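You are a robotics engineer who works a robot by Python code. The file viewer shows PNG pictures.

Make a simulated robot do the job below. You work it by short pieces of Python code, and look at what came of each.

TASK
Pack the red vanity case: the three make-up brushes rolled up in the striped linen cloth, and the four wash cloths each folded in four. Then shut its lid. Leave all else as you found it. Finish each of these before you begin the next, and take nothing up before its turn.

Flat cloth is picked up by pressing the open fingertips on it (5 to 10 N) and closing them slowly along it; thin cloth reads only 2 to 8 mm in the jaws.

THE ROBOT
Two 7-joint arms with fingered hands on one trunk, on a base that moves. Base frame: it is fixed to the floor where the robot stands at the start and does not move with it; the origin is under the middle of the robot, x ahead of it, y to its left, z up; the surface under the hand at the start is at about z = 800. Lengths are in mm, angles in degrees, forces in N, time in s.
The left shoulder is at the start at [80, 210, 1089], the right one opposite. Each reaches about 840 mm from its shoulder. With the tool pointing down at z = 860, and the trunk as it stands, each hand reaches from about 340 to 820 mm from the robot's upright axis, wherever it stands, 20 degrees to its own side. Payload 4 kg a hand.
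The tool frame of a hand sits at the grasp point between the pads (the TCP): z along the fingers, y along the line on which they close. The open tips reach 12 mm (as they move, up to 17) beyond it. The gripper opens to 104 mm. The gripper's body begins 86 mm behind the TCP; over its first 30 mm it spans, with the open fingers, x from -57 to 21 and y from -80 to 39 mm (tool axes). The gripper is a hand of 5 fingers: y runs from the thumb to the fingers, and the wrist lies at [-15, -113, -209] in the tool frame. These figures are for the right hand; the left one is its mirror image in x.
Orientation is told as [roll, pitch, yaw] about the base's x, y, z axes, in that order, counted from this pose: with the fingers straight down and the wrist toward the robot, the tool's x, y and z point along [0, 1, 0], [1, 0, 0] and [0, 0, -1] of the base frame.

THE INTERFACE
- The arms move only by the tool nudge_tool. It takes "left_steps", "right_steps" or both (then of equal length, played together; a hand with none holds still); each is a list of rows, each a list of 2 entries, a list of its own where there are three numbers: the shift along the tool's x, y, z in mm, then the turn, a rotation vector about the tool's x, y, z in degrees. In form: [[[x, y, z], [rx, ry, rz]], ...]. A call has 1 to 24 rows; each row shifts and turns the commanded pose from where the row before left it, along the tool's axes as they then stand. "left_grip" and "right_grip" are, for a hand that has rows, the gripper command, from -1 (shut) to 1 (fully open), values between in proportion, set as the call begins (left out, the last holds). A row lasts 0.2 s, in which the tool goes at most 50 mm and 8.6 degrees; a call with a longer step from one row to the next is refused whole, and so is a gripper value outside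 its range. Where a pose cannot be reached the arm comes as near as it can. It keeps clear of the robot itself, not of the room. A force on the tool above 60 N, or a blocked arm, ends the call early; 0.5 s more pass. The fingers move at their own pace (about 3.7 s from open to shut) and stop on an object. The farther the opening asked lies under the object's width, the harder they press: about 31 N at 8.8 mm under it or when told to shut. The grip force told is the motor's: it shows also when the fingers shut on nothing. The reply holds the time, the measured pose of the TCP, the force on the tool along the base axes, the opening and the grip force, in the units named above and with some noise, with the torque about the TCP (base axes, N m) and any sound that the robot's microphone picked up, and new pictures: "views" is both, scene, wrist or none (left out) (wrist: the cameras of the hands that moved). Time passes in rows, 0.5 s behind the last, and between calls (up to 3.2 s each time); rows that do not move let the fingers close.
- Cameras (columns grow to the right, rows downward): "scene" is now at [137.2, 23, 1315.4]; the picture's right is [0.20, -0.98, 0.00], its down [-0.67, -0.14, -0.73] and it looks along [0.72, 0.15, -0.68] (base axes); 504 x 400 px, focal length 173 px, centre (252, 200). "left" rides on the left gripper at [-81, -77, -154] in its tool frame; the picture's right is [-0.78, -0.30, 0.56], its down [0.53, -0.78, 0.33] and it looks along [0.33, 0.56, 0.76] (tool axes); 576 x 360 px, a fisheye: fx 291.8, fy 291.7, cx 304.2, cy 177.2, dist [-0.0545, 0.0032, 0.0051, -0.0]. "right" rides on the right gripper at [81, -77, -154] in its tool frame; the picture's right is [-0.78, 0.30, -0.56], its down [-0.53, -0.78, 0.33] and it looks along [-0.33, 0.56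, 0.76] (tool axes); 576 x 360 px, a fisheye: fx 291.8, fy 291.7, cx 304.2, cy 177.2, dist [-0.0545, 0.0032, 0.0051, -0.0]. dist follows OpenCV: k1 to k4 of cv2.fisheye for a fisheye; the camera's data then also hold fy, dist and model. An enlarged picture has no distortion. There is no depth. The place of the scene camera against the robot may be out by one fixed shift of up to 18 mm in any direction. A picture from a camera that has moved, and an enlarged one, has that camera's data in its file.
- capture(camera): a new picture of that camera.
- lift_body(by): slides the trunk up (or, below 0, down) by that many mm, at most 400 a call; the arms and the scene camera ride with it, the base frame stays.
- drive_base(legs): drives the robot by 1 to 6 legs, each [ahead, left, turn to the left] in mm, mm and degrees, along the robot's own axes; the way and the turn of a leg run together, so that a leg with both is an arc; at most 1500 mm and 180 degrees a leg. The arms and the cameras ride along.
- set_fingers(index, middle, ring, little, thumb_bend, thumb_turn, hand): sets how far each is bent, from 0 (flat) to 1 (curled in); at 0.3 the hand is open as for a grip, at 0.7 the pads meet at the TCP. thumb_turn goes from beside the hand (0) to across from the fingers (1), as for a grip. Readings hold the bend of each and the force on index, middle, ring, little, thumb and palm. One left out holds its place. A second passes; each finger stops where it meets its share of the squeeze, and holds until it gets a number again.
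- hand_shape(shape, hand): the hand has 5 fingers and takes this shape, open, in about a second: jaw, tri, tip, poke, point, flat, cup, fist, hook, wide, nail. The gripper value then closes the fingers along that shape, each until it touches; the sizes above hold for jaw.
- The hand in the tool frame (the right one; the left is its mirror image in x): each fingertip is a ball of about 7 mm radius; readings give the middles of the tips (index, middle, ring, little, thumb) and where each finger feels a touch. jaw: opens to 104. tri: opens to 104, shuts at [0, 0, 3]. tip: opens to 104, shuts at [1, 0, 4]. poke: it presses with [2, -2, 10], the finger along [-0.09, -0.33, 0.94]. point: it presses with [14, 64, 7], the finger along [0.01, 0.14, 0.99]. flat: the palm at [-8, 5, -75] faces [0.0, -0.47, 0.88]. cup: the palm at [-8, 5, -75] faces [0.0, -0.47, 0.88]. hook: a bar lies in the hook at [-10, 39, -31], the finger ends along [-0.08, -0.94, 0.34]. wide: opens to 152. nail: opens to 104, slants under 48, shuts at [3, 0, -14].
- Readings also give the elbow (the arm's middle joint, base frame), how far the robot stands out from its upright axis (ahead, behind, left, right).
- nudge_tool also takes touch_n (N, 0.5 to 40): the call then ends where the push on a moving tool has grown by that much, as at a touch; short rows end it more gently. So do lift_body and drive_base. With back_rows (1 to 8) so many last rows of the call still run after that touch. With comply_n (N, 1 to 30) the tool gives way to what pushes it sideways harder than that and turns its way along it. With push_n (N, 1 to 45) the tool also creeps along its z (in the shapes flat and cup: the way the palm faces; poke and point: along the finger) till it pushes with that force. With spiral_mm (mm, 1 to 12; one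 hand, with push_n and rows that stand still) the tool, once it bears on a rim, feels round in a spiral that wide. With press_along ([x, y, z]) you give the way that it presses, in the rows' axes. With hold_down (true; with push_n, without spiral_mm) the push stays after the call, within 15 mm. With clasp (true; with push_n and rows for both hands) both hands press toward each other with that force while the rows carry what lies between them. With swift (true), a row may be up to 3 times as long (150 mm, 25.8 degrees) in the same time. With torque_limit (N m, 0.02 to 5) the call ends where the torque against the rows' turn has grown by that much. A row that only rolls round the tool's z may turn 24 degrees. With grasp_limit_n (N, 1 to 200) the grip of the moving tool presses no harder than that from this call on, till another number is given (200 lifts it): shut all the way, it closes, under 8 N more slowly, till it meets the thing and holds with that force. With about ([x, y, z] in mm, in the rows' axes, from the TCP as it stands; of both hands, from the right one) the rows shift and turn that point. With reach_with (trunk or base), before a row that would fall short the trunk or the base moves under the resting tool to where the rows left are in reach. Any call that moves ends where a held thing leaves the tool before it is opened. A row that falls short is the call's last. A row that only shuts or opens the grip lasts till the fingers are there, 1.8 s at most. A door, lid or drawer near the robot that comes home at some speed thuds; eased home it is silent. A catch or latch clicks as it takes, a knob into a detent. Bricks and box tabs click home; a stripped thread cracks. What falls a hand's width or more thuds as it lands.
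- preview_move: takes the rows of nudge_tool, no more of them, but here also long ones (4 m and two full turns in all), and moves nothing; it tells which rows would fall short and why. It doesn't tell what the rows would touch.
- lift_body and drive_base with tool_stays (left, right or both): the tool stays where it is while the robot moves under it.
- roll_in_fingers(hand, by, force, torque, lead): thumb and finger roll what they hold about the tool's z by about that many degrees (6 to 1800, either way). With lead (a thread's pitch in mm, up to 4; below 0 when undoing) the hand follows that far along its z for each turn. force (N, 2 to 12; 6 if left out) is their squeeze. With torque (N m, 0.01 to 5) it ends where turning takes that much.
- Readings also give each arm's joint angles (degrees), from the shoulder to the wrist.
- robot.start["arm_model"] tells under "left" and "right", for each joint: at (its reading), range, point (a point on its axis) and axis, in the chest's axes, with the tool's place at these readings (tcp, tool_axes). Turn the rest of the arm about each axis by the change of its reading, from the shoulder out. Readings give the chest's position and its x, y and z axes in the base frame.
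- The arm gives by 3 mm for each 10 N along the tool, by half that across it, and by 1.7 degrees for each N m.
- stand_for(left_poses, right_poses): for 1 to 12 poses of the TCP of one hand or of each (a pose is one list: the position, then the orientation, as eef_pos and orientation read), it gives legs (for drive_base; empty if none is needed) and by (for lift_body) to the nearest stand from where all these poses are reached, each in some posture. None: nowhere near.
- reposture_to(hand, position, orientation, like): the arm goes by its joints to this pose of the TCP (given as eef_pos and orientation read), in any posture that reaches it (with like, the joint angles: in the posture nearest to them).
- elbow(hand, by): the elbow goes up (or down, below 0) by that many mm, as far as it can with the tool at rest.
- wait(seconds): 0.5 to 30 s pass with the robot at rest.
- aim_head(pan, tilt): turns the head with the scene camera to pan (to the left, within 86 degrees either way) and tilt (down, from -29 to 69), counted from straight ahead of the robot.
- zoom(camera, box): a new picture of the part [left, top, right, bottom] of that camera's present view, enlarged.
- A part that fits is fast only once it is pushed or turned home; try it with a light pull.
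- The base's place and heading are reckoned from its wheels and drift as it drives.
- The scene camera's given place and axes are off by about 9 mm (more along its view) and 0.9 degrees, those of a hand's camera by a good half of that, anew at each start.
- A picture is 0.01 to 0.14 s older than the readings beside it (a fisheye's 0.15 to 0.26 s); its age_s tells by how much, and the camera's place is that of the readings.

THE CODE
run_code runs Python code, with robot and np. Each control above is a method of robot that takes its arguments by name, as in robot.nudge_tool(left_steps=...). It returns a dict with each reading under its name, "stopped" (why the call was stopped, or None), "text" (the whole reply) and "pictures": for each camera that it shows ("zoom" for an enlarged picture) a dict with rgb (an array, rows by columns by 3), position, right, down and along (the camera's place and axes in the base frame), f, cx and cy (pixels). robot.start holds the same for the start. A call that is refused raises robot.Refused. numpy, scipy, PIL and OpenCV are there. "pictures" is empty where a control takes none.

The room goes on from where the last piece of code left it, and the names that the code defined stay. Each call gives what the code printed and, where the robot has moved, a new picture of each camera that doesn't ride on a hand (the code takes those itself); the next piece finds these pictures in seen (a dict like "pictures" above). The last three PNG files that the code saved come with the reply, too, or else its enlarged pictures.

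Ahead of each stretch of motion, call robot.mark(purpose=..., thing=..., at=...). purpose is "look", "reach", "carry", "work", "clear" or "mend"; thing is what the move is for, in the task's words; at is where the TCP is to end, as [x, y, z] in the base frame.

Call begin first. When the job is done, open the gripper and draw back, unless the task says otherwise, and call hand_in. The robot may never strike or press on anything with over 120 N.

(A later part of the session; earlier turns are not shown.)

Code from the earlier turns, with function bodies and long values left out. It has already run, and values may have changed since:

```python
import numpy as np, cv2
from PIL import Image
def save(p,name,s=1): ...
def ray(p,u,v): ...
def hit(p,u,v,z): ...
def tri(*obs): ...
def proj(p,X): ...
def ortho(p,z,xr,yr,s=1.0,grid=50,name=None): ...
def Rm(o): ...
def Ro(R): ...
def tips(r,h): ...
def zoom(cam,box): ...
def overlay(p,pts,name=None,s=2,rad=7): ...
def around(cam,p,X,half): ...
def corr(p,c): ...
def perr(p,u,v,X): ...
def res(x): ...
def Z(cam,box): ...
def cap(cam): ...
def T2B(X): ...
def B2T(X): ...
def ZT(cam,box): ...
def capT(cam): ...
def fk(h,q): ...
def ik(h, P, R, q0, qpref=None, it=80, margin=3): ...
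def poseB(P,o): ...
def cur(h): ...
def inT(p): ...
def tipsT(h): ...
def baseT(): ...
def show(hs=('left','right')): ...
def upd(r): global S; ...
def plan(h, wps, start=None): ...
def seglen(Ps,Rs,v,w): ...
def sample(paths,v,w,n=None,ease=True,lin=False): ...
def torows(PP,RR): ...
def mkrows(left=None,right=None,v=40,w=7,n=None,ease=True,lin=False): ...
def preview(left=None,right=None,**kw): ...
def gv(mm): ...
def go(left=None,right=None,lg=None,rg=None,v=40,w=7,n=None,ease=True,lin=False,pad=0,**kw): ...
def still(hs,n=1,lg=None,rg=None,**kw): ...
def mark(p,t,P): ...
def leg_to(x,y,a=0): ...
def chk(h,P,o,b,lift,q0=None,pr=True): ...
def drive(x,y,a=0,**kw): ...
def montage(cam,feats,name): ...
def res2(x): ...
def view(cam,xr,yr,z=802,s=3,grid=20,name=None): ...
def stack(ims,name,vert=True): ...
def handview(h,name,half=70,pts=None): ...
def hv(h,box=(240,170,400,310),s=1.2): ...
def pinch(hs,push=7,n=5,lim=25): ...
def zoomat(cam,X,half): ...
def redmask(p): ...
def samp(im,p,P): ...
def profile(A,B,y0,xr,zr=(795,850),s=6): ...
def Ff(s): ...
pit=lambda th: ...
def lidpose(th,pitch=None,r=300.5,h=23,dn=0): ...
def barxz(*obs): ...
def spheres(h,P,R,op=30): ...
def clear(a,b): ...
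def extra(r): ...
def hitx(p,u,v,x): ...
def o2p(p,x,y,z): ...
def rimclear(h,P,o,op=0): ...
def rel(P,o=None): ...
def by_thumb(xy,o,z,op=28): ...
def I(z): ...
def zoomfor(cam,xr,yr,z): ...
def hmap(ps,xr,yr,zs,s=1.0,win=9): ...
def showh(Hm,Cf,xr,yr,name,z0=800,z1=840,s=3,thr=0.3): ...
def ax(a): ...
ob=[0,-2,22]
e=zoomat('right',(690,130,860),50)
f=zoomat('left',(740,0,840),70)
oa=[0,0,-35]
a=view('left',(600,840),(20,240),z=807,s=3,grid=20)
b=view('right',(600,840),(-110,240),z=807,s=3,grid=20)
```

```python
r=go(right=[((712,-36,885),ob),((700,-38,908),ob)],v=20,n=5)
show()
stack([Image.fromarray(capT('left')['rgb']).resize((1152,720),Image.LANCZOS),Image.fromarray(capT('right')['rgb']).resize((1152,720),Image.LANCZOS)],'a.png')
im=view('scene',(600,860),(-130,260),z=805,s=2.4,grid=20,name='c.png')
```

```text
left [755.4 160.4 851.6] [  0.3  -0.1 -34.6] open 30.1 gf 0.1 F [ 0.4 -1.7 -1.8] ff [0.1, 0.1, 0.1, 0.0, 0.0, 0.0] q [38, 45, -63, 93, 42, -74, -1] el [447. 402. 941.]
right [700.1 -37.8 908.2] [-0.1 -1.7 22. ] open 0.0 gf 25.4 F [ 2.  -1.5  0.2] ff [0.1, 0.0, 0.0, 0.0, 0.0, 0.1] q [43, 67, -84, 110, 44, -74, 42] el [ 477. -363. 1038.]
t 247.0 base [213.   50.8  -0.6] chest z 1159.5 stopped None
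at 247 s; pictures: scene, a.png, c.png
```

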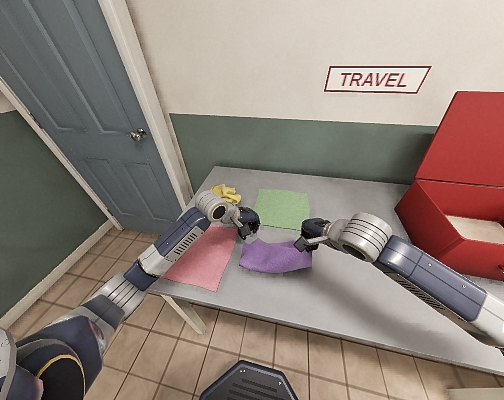

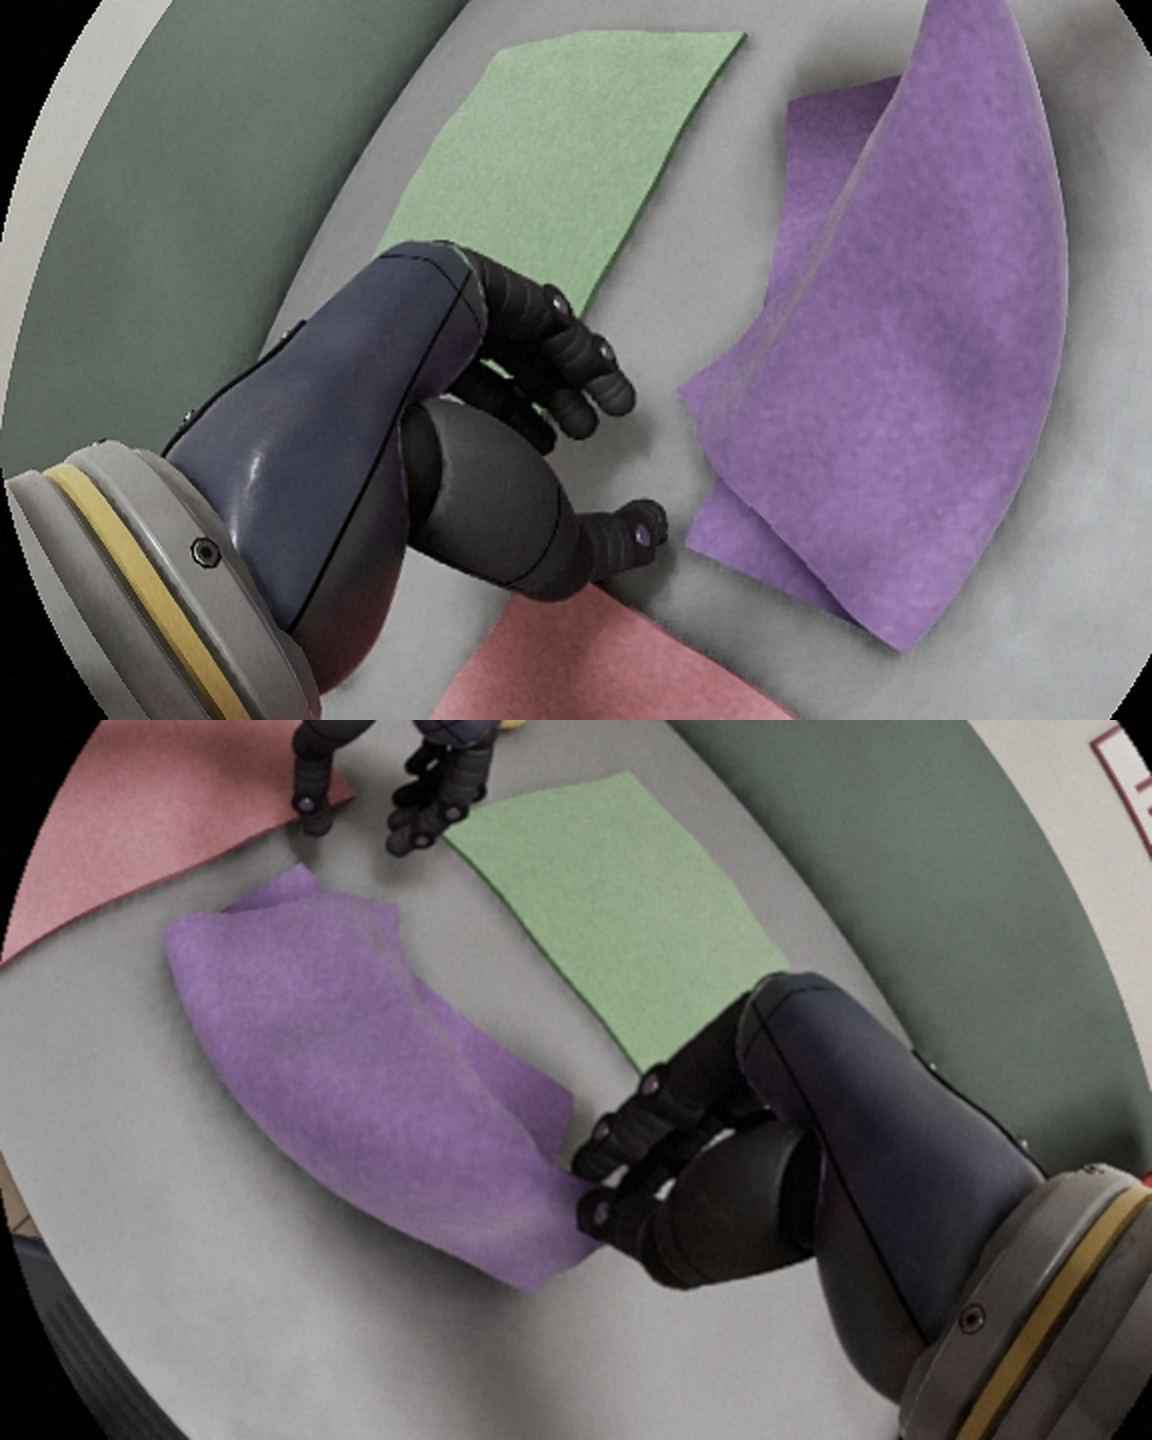

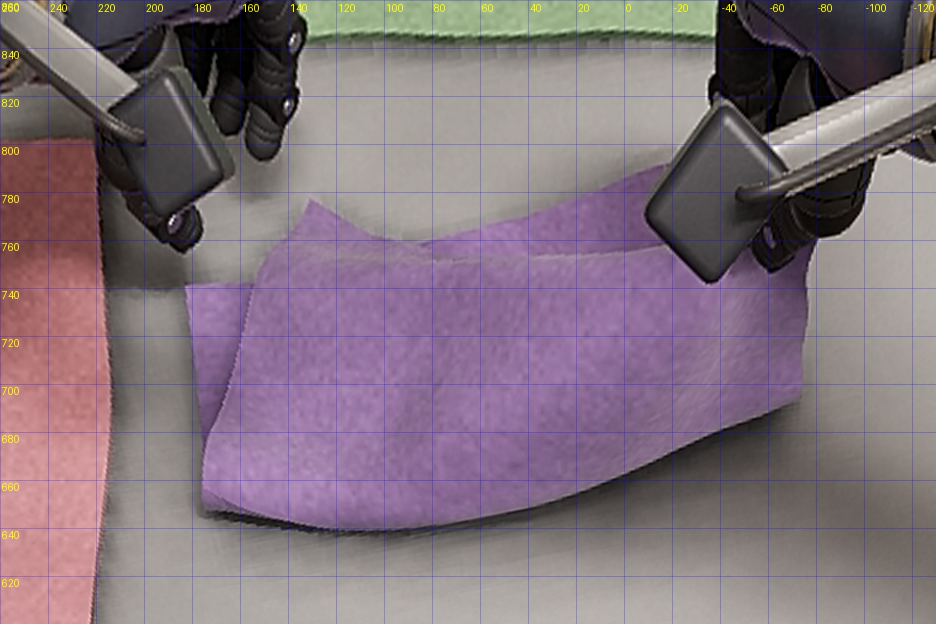

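```python
e=zoomat('left',(750,135,812),60); f=zoomat('right',(750,135,812),45); g=zoomat('scene',(750,135,812),18)
stack([I(e),I(f)],'a.png',vert=False); I(g).resize((1008,800),Image.LANCZOS).save('b.png')
pl=capT('left'); pr=capT('right')
print('top corner',tri((pl,680/2,391/2),(pr,398/2,(905-720)/2)))
print('low left',tri((pl,686/2,546/2),(pr,302/2,(863-720)/2)))
print('low right',tri((pl,789/2,101/2),(pr,572/2,(1097-720)/2)))
xr,yr=(620,800),(20,200)
ps=[zoomfor('left',xr,yr,(800,860)),zoomfor('right',xr,yr,(800,860)),zoomfor('scene',xr,yr,(800,860))]
Hm,Cf=hmap(ps,xr,yr,np.arange(798,870,1.0),win=10)
_=showh(Hm,Cf,xr,yr,'c.png',z1=860,s=4,thr=0.2)
for y in (160,150,140,130,120,100,80):
    print(y,[(x,int(Hm[xr[1]-x,yr[1]-y])) for x in range(650,780,10) if Cf[xr[1]-x,yr[1]-y]>0.2])
```

```text
top corner (array([777.6, 129.5, 803.4]), [0.3, 0.3])
low left (array([740.2, 181.6, 805.3]), [0.7, 0.7])
low right (array([791.3, -20. , 805. ]), [1.4, 1.4])
160 [(650, 809), (660, 822), (680, 815), (690, 812), (700, 811), (710, 811), (720, 811), (730, 811), (740, 810), (750, 808), (760, 800), (770, 808)]
150 [(660, 821), (670, 817), (680, 814), (690, 811), (700, 811), (710, 813), (720, 813), (730, 814), (740, 812), (750, 809), (760, 805), (770, 802)]
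140 [(650, 822), (660, 820), (670, 814), (680, 812), (690, 811), (700, 812), (710, 816), (720, 818), (730, 818), (740, 816), (750, 812), (760, 809), (770, 806)]
130 [(650, 820), (660, 818), (670, 814), (680, 814), (690, 814), (700, 815), (710, 819), (720, 822), (730, 822), (750, 813), (760, 808), (770, 806)]
120 [(650, 820), (660, 817), (670, 815), (680, 815), (690, 817), (700, 819), (710, 822), (720, 824), (730, 825), (750, 832), (760, 829), (770, 806)]
100 [(650, 822), (660, 821), (670, 821), (680, 820), (690, 824), (700, 826), (710, 831), (720, 832), (740, 839), (750, 820), (760, 810), (770, 798)]
80 [(650, 830), (660, 830), (670, 828), (680, 835), (700, 834), (710, 842), (740, 828), (750, 820), (760, 815), (770, 798)]
at 247 s; pictures: a.png, b.png, c.png
```

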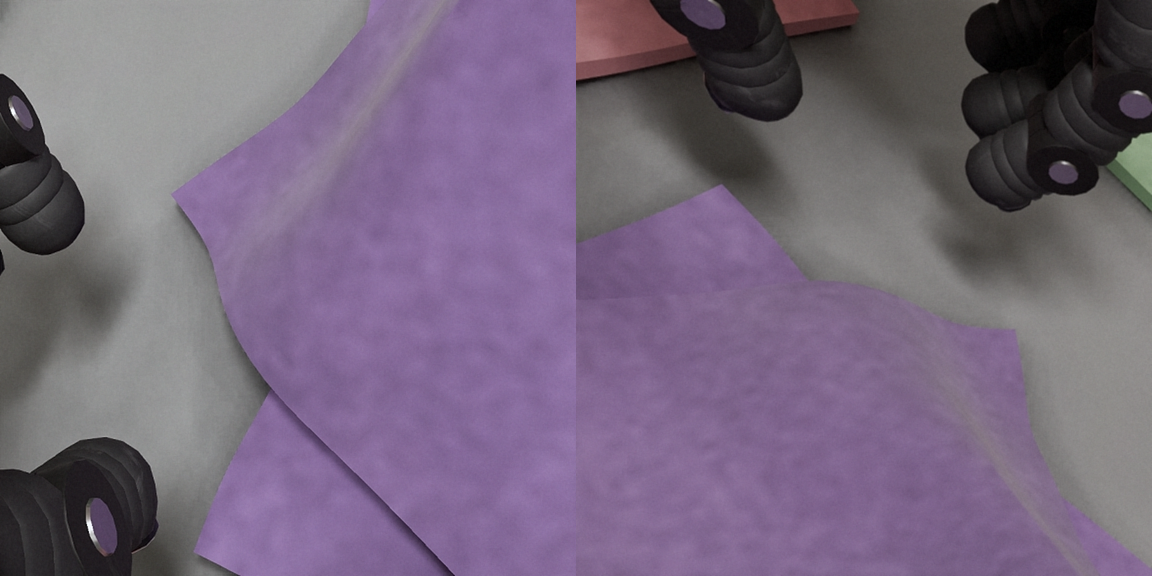

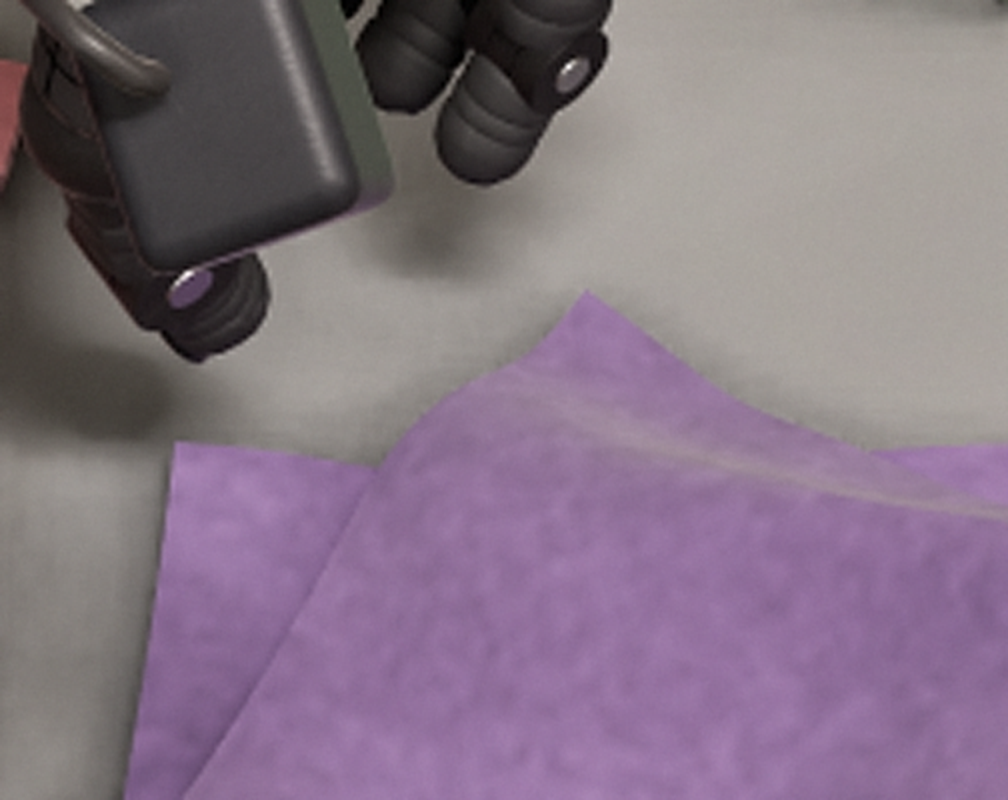

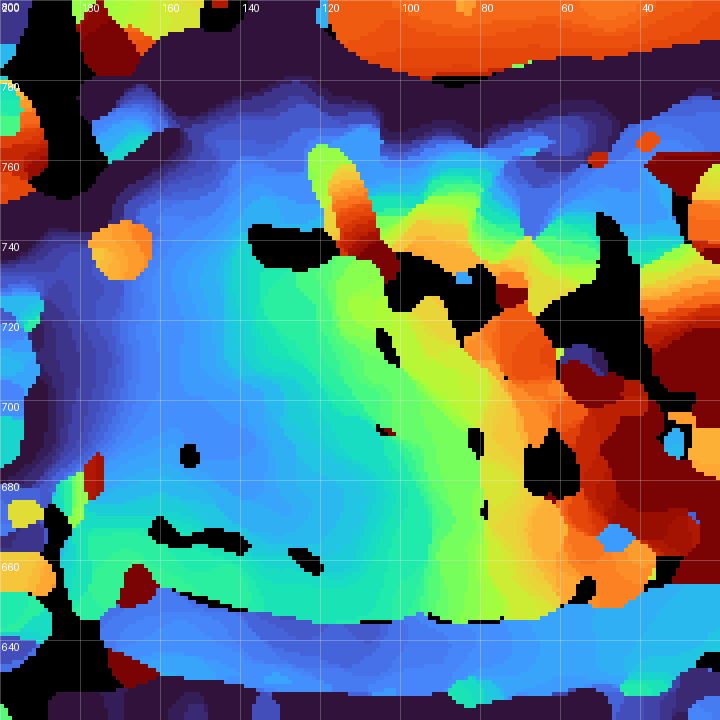

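```python
mark('mend','purple wash cloth',(600,-45,850))
r=go(right=[((650,-42,908),ob),((612,-45,885),ob),((592,-47,850),ob)],v=25,n=7)
show()
im=view('scene',(520,860),(-130,260),z=805,s=2.2,grid=20,name='c.png')
stack([Image.fromarray(capT('left')['rgb']),Image.fromarray(capT('right')['rgb'])],'a.png',vert=False)
```

```text
left [755.5 160.3 851.6] [  0.3  -0.1 -34.6] open 30.1 gf 0.0 F [-0.  -1.4 -0.8] ff [0.0, 0.1, 0.1, 0.1, 0.0, 0.0] q [39, 46, -64, 93, 43, -73, 0] el [449. 405. 943.]
right [592.1 -46.4 849.5] [ 0.3 -2.3 22. ] open 0.0 gf 24.7 F [ 1.1 -0.1 -0.2] ff [0.0, 0.0, 0.0, 0.1, 0.0, 0.0] q [60, 56, -107, 129, 24, -72, 50] el [ 399. -389.  996.]
t 248.8 base [213.   50.8  -0.6] chest z 1158.3 stopped None
at 249 s; pictures: scene, c.png, a.png
```

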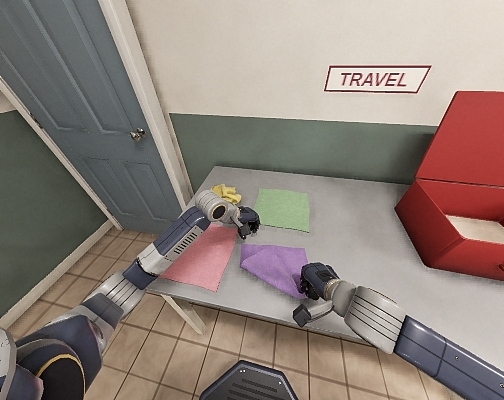

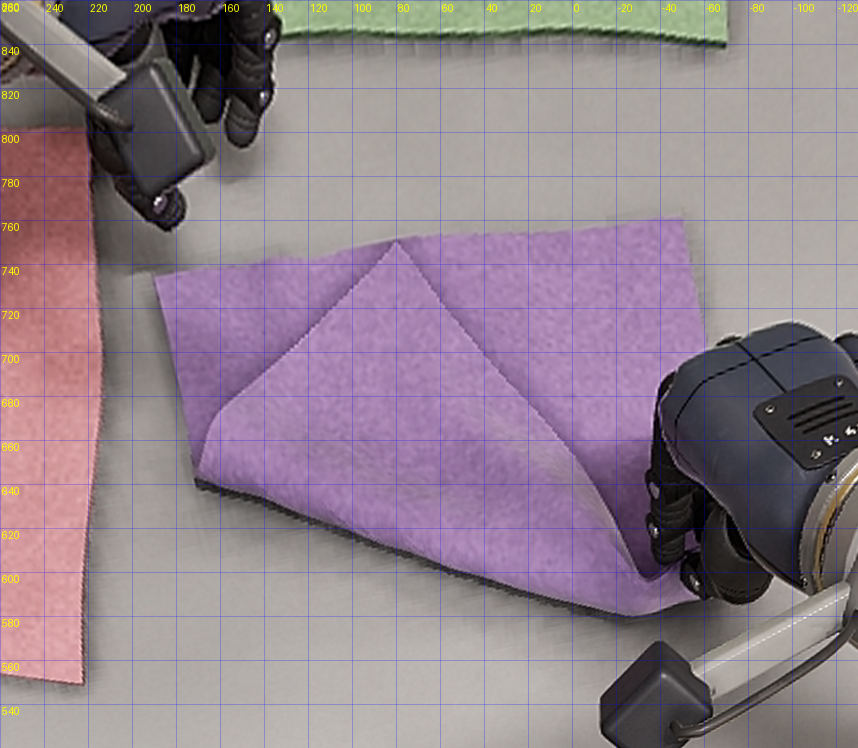

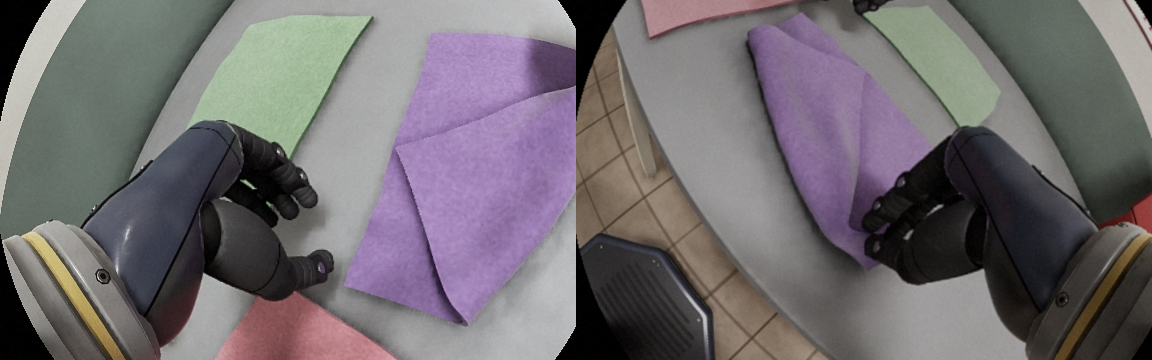

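```python
oa=[0,-2,-9]; ob=[0,-2,22]
PL=by_thumb((686,165),oa,819,op=30); PR=by_thumb((710,-42),ob,819,op=30); print(PL,PR)
print(clear(spheres('left',PL,Rm(oa),30),spheres('right',PR,Rm(ob),30)))
mark('mend','purple wash cloth',PR)
r=go(right=[((590,-47,853),ob),((596,-47,868),ob)],rg=30,n=4)
r=go(left=[((728,162,852),[0,-1,-20]),(PL+[2,0,26],oa)],right=[((650,-42,880),ob),(PR+[-8,0,42],ob),(PR+[0,0,26],ob)],v=28,n=6)
show()
a=view('left',(640,800),(100,230),z=805,s=4,grid=20)
b=view('right',(640,800),(-100,30),z=805,s=4,grid=20)
stack([a,b],'b.png',vert=False)
im=view('scene',(520,860),(-130,260),z=805,s=2.2,grid=20,name='c.png')
```

```text
[708.1 161.5 819. ] [730.8 -33.6 819. ]
(32, [614.0, 94.0, 970.0], [624.0, 11.0, 970.0])
left [710.6 161.9 845.4] [-0.1 -2.2 -9.1] open 30.1 gf 0.0 F [ 3.  -0.8  0.1] ff [0.0, 0.0, 0.0, 0.0, 0.0, 0.0] q [41, 33, -69, 108, 15, -82, 29] el [403. 379. 904.]
right [731.2 -33.5 844.3] [-0.1 -1.7 22.1] open 30.4 gf 0.1 F [-0.3 -0.3  0.3] ff [0.0, 0.0, 0.0, 0.0, 0.0, 0.0] q [42, 61, -89, 100, 38, -64, 39] el [ 474. -349. 1014.]
t 251.6 base [213.   50.8  -0.6] chest z 1159.0 stopped None
at 252 s; pictures: scene, b.png, c.png
```

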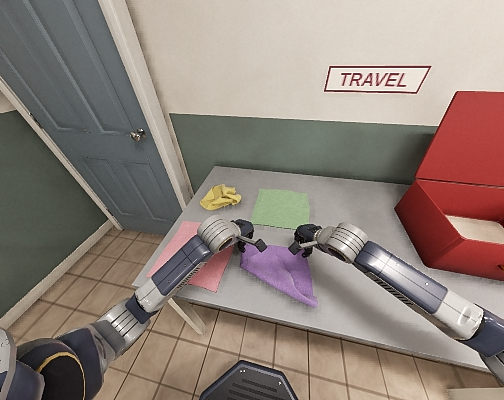

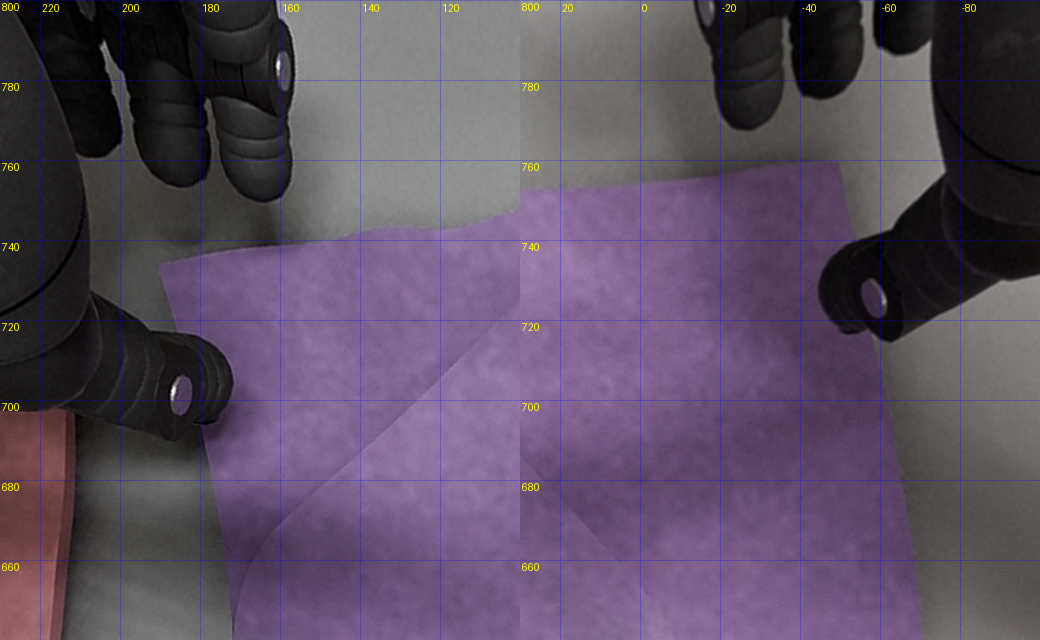

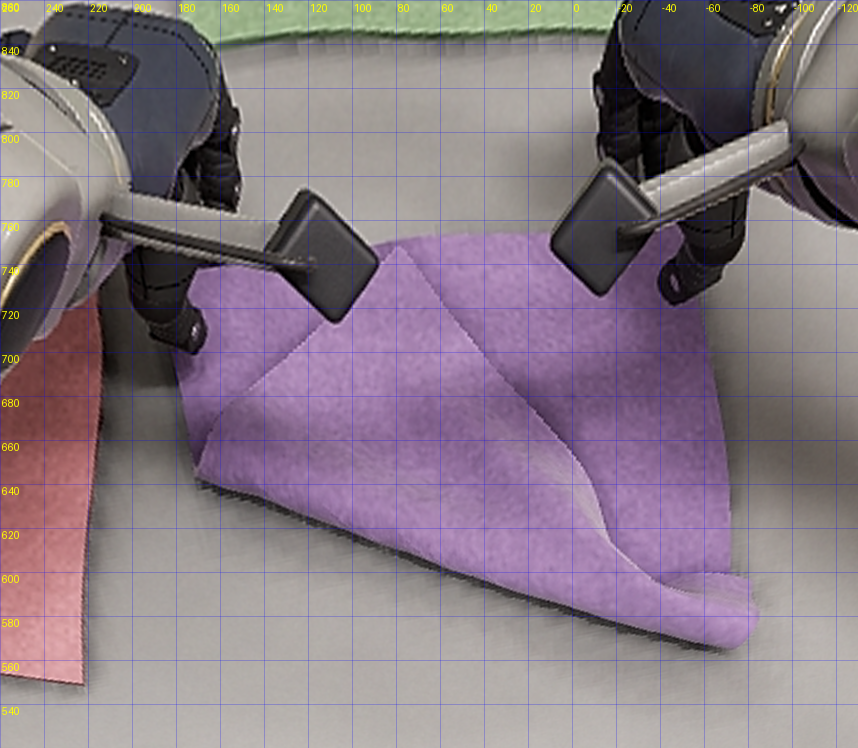

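```python
r=go(left=[(PL+[0,0,-1],oa)],right=[(PR+[-1,0,-1],ob)],n=3)
pinch(['left','right'],n=6)
print(tipsT('left').round(1)); print(tipsT('right').round(1))
stack([hv('left',(220,150,420,330),0.9),hv('right',(220,150,420,330),0.9)],'a.png',vert=False)
oa2=[0,-15,-13]; ob2=[0,-15,15]
print(preview(left=[((715,160,900),oa),((770,158,1055),oa2),((690,158,920),oa2)],right=[((730,-36,900),ob),((770,-39,1055),ob2),((690,-39,920),ob2)]))
```

```text
left [707.4 160.7 816.3] [-0.3 -1.7 -9.2] open 0.0 gf 25.0 F [ 0.5 -2.4  7.1] ff [0.1, 0.0, 0.0, 0.0, 0.1, 0.1] q [44, 29, -72, 105, 12, -78, 27] el [383. 371. 893.]
right [729.1 -33.3 816.1] [ 0.1 -2.2 21.8] open 0.0 gf 25.7 F [-0.2 -0.7  7.1] ff [0.0, 0.0, 0.1, 0.1, 0.0, 0.0] q [43, 57, -92, 98, 34, -60, 39] el [ 463. -346.  997.]
t 256.2 base [213.   50.8  -0.6] chest z 1159.0 stopped None
[[711.1 152.9 810.9]
 [715.4 170.4 811.6]
 [712.6 187.  815.9]
 [716.5 202.7 827.8]
 [699.5 162.2 812.4]]
[[731.4 -24.9 811.3]
 [734.8 -44.5 813. ]
 [739.  -57.9 814.9]
 [747.  -72.6 827.6]
 [721.2 -35.6 811.9]]
every row is in reach
left fingertips at the last pose, as now bent (base frame): [[644.0, 302.0, 914.0], [645.0, 320.0, 914.0], [638.0, 337.0, 918.0], [637.0, 352.0, 930.0], [632.0, 309.0, 911.0]]
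right fingertips at the last pose, as now bent (base frame): [[685.0, 126.0, 914.0], [690.0, 106.0, 915.0], [695.0, 93.0, 916.0], [702.0, 78.0, 930.0], [675.0, 114.0, 911.0]]
{'stopped': None, 'text': 'every row is in reach\nleft fingertips at the last pose, as now bent (base frame): [[644.0, 302.0, 914.0], [645.0, 320.0, 914.0], [638.0, 337.0, 918.0], [637.0, 352.0, 930.0], [632.0, 309.0, 911.0]]\nright fingertips at the last pose, as now bent (base frame): [[685.0, 126.0, 914.0], [690.0, 106.0, 915.0], [695.0, 93.0, 916.0], [702.0, 78.0, 930.0], [675.0, 114.0, 911.0]]', 'every row is in reach': '', 'left fingertips at the last pose, as now bent (base frame)': [[644.0, 302.0, 914.0], [645.0, 320.0, 914.0], [638.0, 337.0, 918.0], [637.0, 352.0, 930.0], [632.0, 309.0, 911.0]], 'right fingertips at the last pose, as now bent (base frame)': [[685.0, 126.0, 914.0], [690.0, 106.0, 915.0], [695.0, 93.0, 916.0], [702.0, 78.0, 930.0], [675.0, 114.0, 911.0]], 'pictures': {}}
at 256 s; pictures: scene, a.png
```

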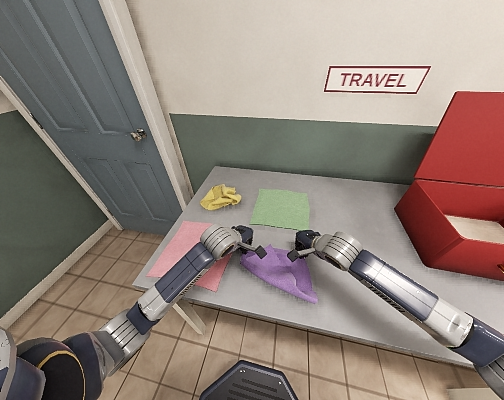

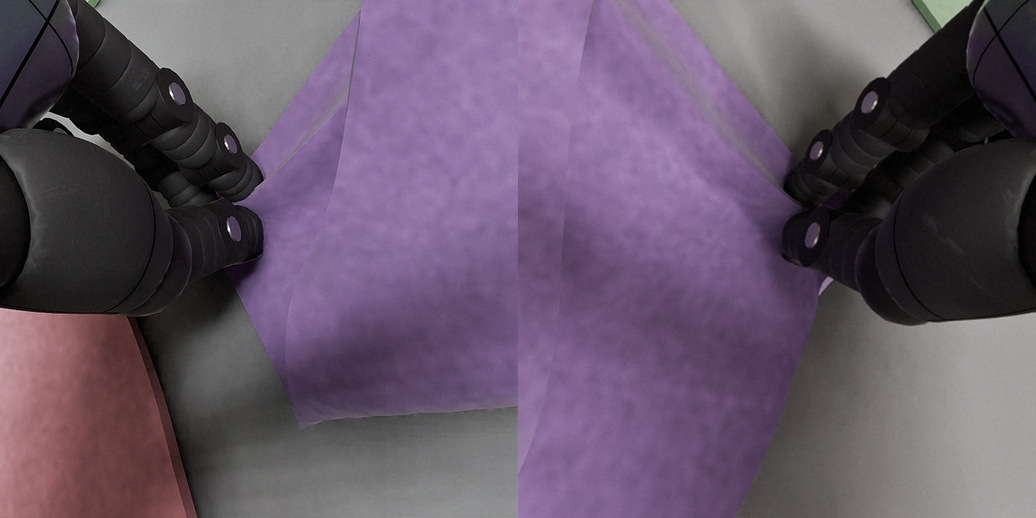

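```python
mark('mend','purple wash cloth',(775,145,1055))
r=go(left=[((712,158,860),oa),((735,152,960),[0,-8,-11]),((775,145,1055),oa2)],right=[((729,-36,860),ob),((742,-43,960),[0,-8,19]),((775,-50,1055),ob2)],v=30,n=11)
show()
p=ZT('scene',[180,120,360,300]); I(p).resize((p['rgb'].shape[1]*2,p['rgb'].shape[0]*2),Image.LANCZOS).save('c.png')
stack([Image.fromarray(capT('left')['rgb']),Image.fromarray(capT('right')['rgb'])],'a.png',vert=False)
```

```text
left [ 775.9  144.4 1052.5] [  0.1 -15.  -13. ] open 0.0 gf 25.1 F [ 0.2 -2.6 -1.2] ff [0.0, 0.0, 0.0, 0.1, 0.0, 0.0] q [25, 63, -46, 105, 31, -93, 30] el [ 526.  382. 1008.]
right [ 775.8  -50.6 1052.3] [  0.1 -14.8  14.9] open 0.0 gf 25.1 F [ 0.1 -1.   0.5] ff [0.0, 0.0, 0.0, 0.0, 0.1, 0.0] q [38, 80, -67, 104, 49, -77, 43] el [ 511. -356. 1099.]
t 258.8 base [213.   50.8  -0.6] chest z 1158.2 stopped None
at 260 s; pictures: scene, c.png, a.png
```

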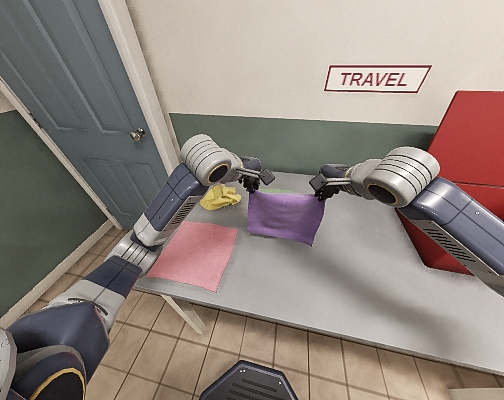

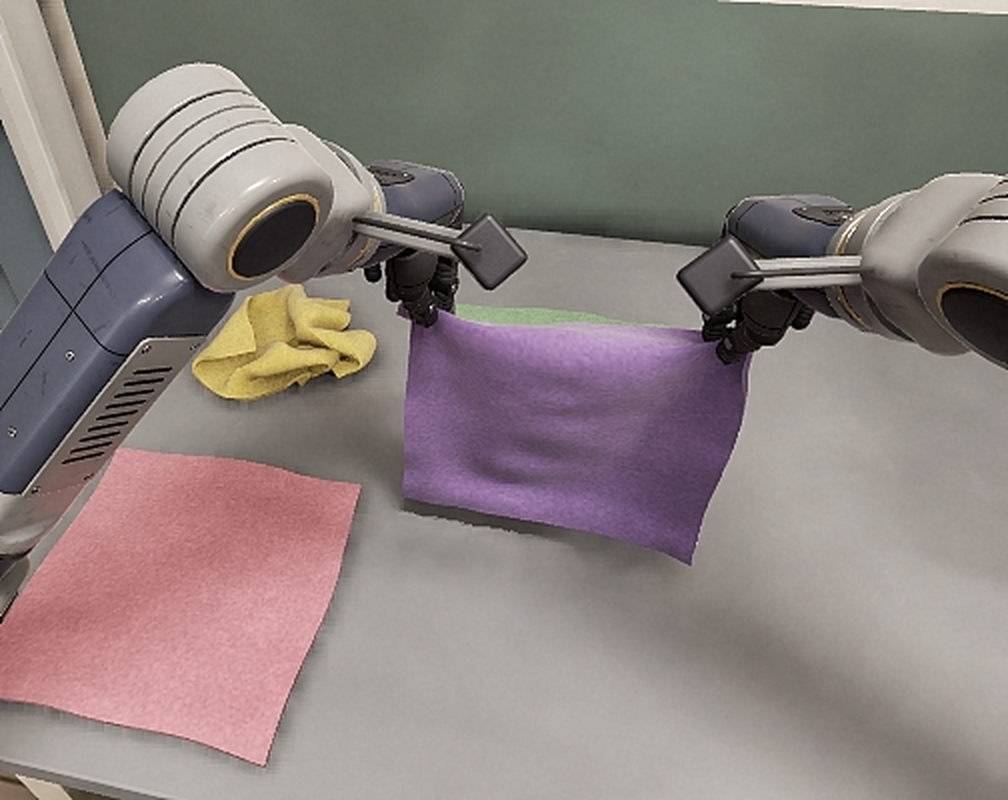

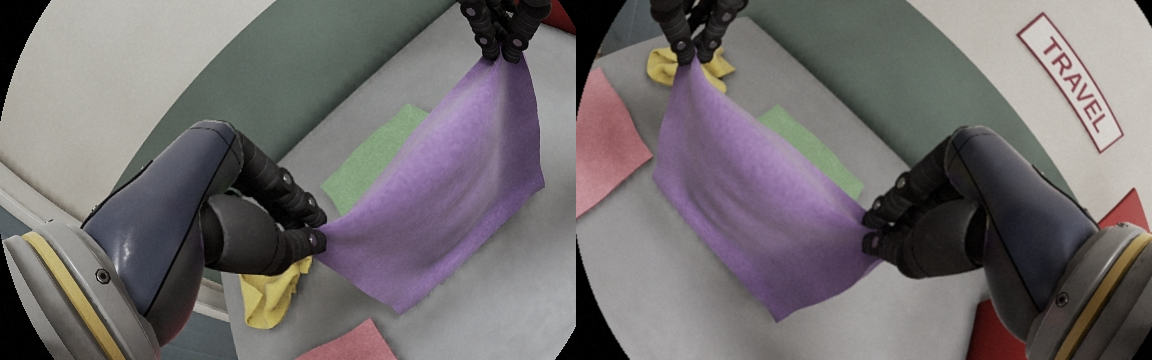

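```python
pl=capT('left'); pr=capT('right')
print(tri((pl,400,314),(pr,653-576,176),(p,403/2,497/2)), tri((pl,545,187),(pr,777-576,321),(p,691/2,565/2)))
```

```text
(array([764.8, 170.2, 845.8]), [0.9, 0.6, 0.5]) (array([750.4, -70.6, 836.7]), [1.7, 1.1, 0.7])
at 262 s; pictures: none, as the robot has not moved
```

```python
W=[(803,1034,-15),(792,1010,-14),(752,984,-12),(704,937,-8),(676,905,-5)]
mark('work','purple wash cloth',(676,145,905))
r=go(left=[((x,145,z),[0,p_,-13]) for x,z,p_ in W],right=[((x,-50,z+5),[0,p_,15]) for x,z,p_ in W],v=20,n=13)
show()
a=view('left',(600,860),(20,240),z=805,s=3,grid=20)
b=view('right',(600,860),(-130,90),z=805,s=3,grid=20)
stack([a,b],'b.png',vert=False)
im=view('scene',(560,860),(-130,260),z=805,s=2.2,grid=20,name='c.png')
stack([Image.fromarray(capT('left')['rgb']),Image.fromarray(capT('right')['rgb'])],'a.png',vert=False)
```

```text
left [675.1 144.8 905. ] [  0.   -4.8 -13. ] open 0.0 gf 25.0 F [ 2.4 -1.4  0.5] ff [0.0, 0.0, 0.0, 0.1, 0.1, 0.1] q [38, 36, -66, 119, 17, -92, 30] el [417. 378. 912.]
right [676.2 -50.  909.8] [-0.2 -5.1 15.1] open 0.0 gf 25.2 F [0.4 0.1 1.3] ff [0.0, 0.0, 0.0, 0.1, 0.0, 0.0] q [47, 63, -87, 119, 34, -78, 51] el [ 458. -370. 1024.]
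t 264.8 base [213.   50.8  -0.6] chest z 1159.9 stopped None
at 265 s; pictures: scene, b.png, c.png, a.png
```

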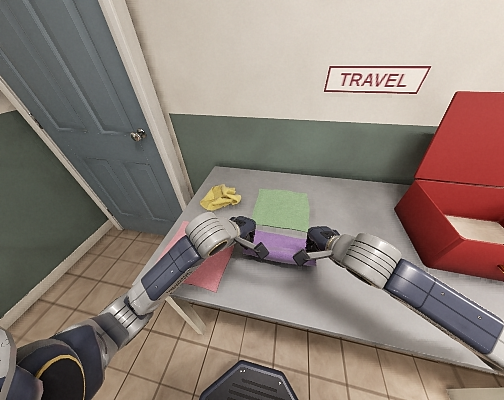

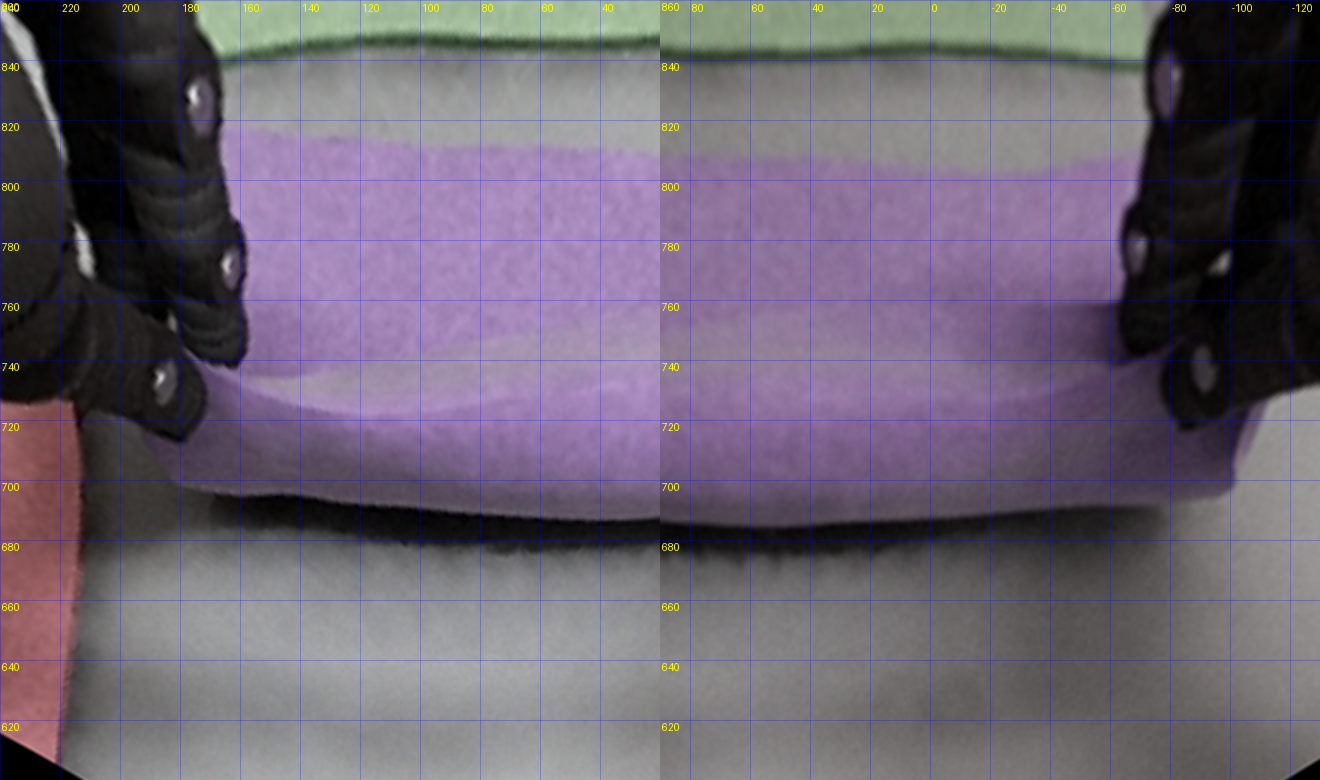

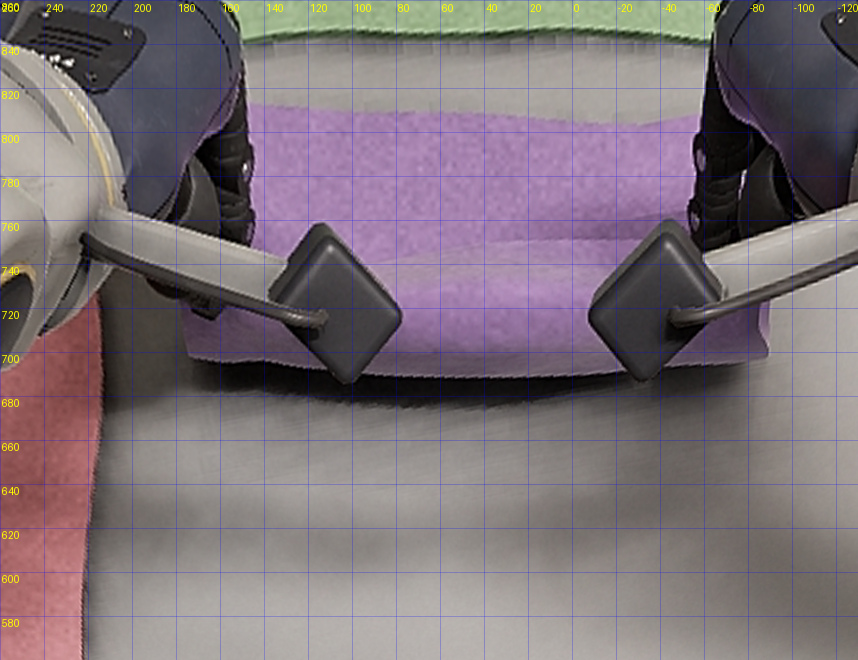

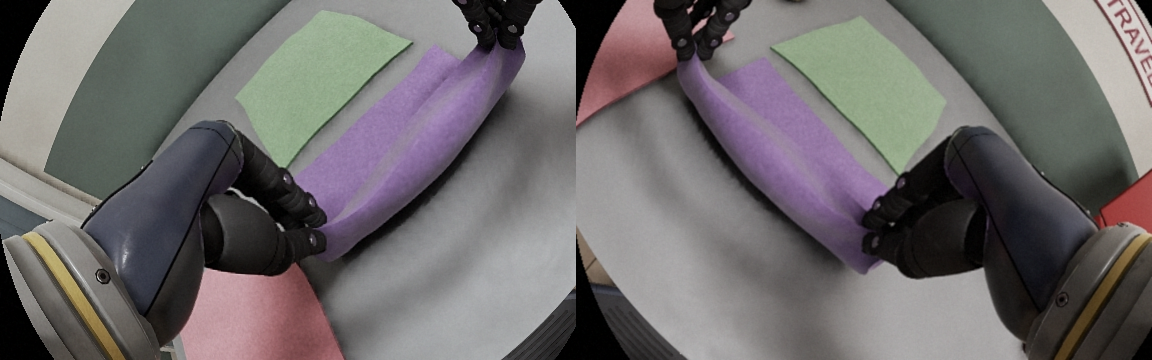

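```python
pl=capT('left'); pr=capT('right')
cR=hit(pl,436,46,805); cL=hit(pr,766-576,57,805); print(cL,cR)
yc=(cL[1]+cR[1])/2; print(yc)
W=[(715,889,-4),(750,858,-3),(769,826,-2)]
mark('work','purple wash cloth',(769,145,826))
r=go(left=[((x,yc+97,z),[0,p_,-13]) for x,z,p_ in W],right=[((x,yc-98,z+(3 if z>830 else 0)),[0,p_,15]) for x,z,p_ in W],v=18,n=8)
show()
a=view('left',(640,860),(20,240),z=808,s=3,grid=20)
b=view('right',(640,860),(-130,90),z=808,s=3,grid=20)
stack([a,b],'b.png',vert=False)
im=view('scene',(620,860),(-130,260),z=808,s=2.4,grid=20,name='c.png')
stack([Image.fromarray(capT('left')['rgb']),Image.fromarray(capT('right')['rgb'])],'a.png',vert=False)
```

```text
[815.  162.9 805. ] [805.8 -81.5 805. ]
40.738739347377226
left [769.8 138.3 826.2] [  0.3  -2.2 -12.9] open 0.0 gf 25.1 F [ 1.1 -1.2  1. ] ff [0.0, 0.0, 0.1, 0.0, 0.1, 0.0] q [30, 40, -63, 92, 19, -73, 27] el [447. 369. 922.]
right [769.2 -57.2 825.2] [ 0.1 -2.  15.1] open 0.0 gf 25.2 F [ 1.1 -1.4  1.8] ff [0.0, 0.0, 0.1, 0.0, 0.0, 0.0] q [40, 60, -88, 92, 36, -61, 41] el [ 475. -343. 1008.]
t 267.1 base [213.   50.8  -0.6] chest z 1158.7 stopped None
at 267 s; pictures: scene, b.png, c.png, a.png
```

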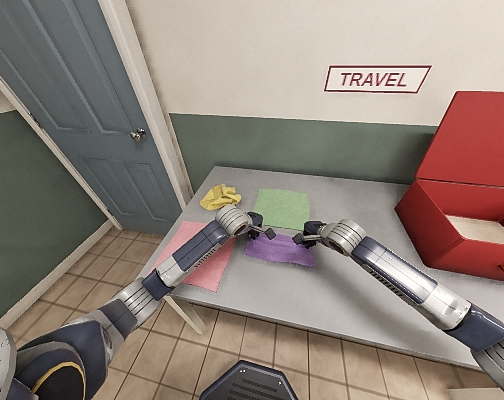

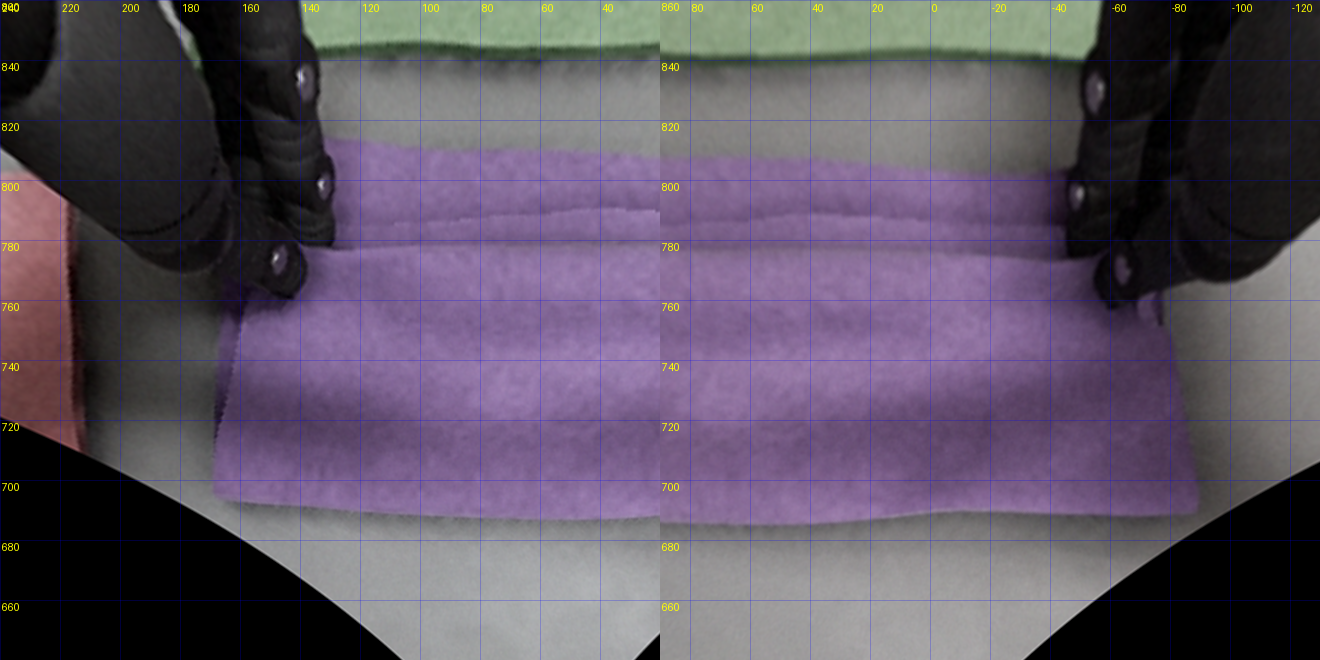

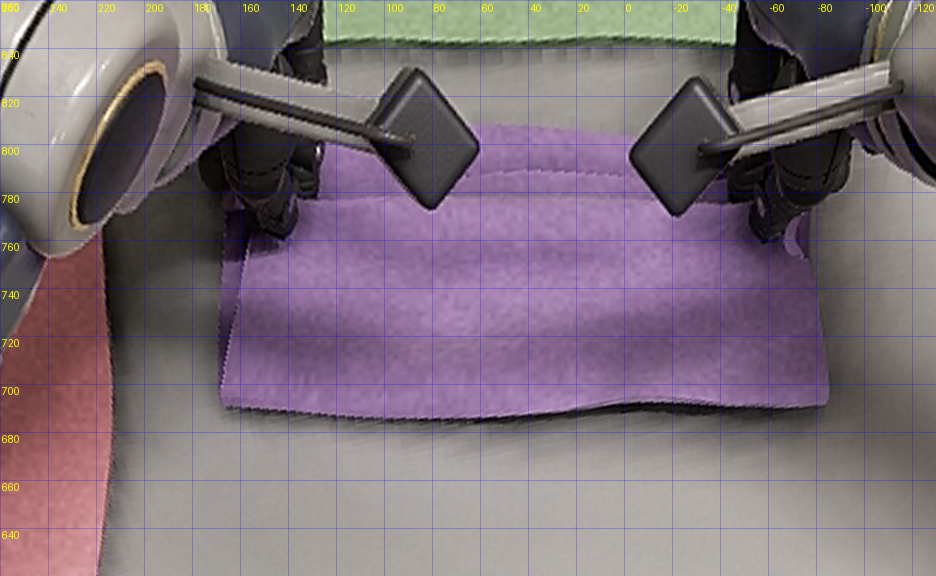

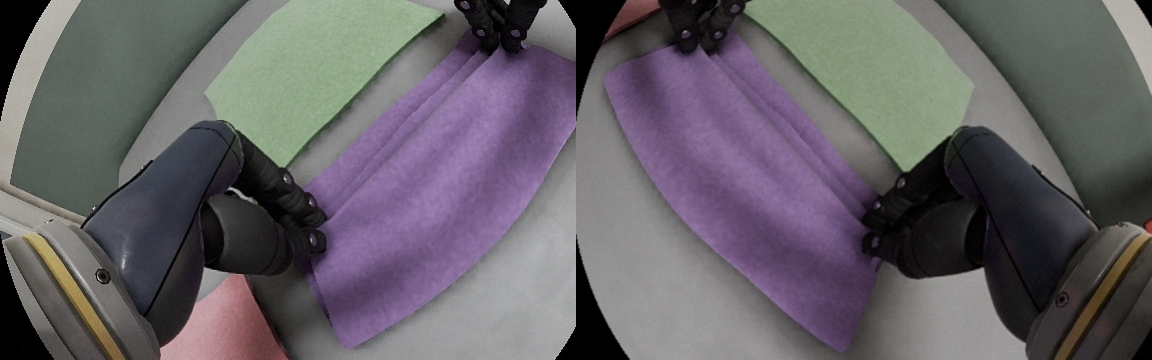

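```python
oa=[0,-2,-13]; ob=[0,-2,15]; oc=[0,-1,88]
r=go(left=[((776,140,824),oa)],right=[((771,-56,824),ob)],n=2)
pv=preview(right=[((771,-56,850),ob),((755,0,900),[0,-1,50]),((745,41,880),oc),((745,41,818),oc),((745,41,1090),[0,-10,88])]); 
mark('clear','purple wash cloth',(765,-50,870))
r=go(left=[((776,140,828),oa),((774,144,850),oa),((760,175,890),oa)],right=[((771,-56,828),ob),((770,-56,850),ob),((762,-45,885),[0,-2,28])],lg=40,rg=80,v=12,n=9)
show()
im=view('scene',(620,860),(-130,260),z=810,s=2.4,grid=20,name='c.png')
a=view('left',(640,860),(20,240),z=810,s=3,grid=20)
b=view('right',(640,860),(-130,90),z=810,s=3,grid=20)
stack([a,b],'b.png',vert=False)
```

```text
every row is in reach
right fingertips at the last pose, as now bent (base frame): [[711.0, 213.0, 1086.0], [731.0, 211.0, 1087.0], [745.0, 213.0, 1089.0], [761.0, 215.0, 1102.0], [719.0, 199.0, 1084.0]]
left [759.8 176.2 890.7] [ -0.2  -2.3 -12.9] open 40.7 gf 0.1 F [ 3.3 -2.8 -2.3] ff [0.0, 0.1, 0.1, 0.0, 0.0, 0.1] q [35, 45, -59, 100, 27, -83, 23] el [453. 393. 939.]
right [763.2 -44.6 885.2] [ 0.1 -1.8 27.7] open 82.3 gf 0.1 F [ 0.2 -0.9 -0.3] ff [0.0, 0.0, 0.0, 0.1, 0.0, 0.1] q [40, 68, -83, 94, 52, -62, 26] el [ 489. -354. 1042.]
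t 270.2 base [213.   50.8  -0.6] chest z 1158.6 stopped None
at 270 s; pictures: scene, c.png, b.png
```

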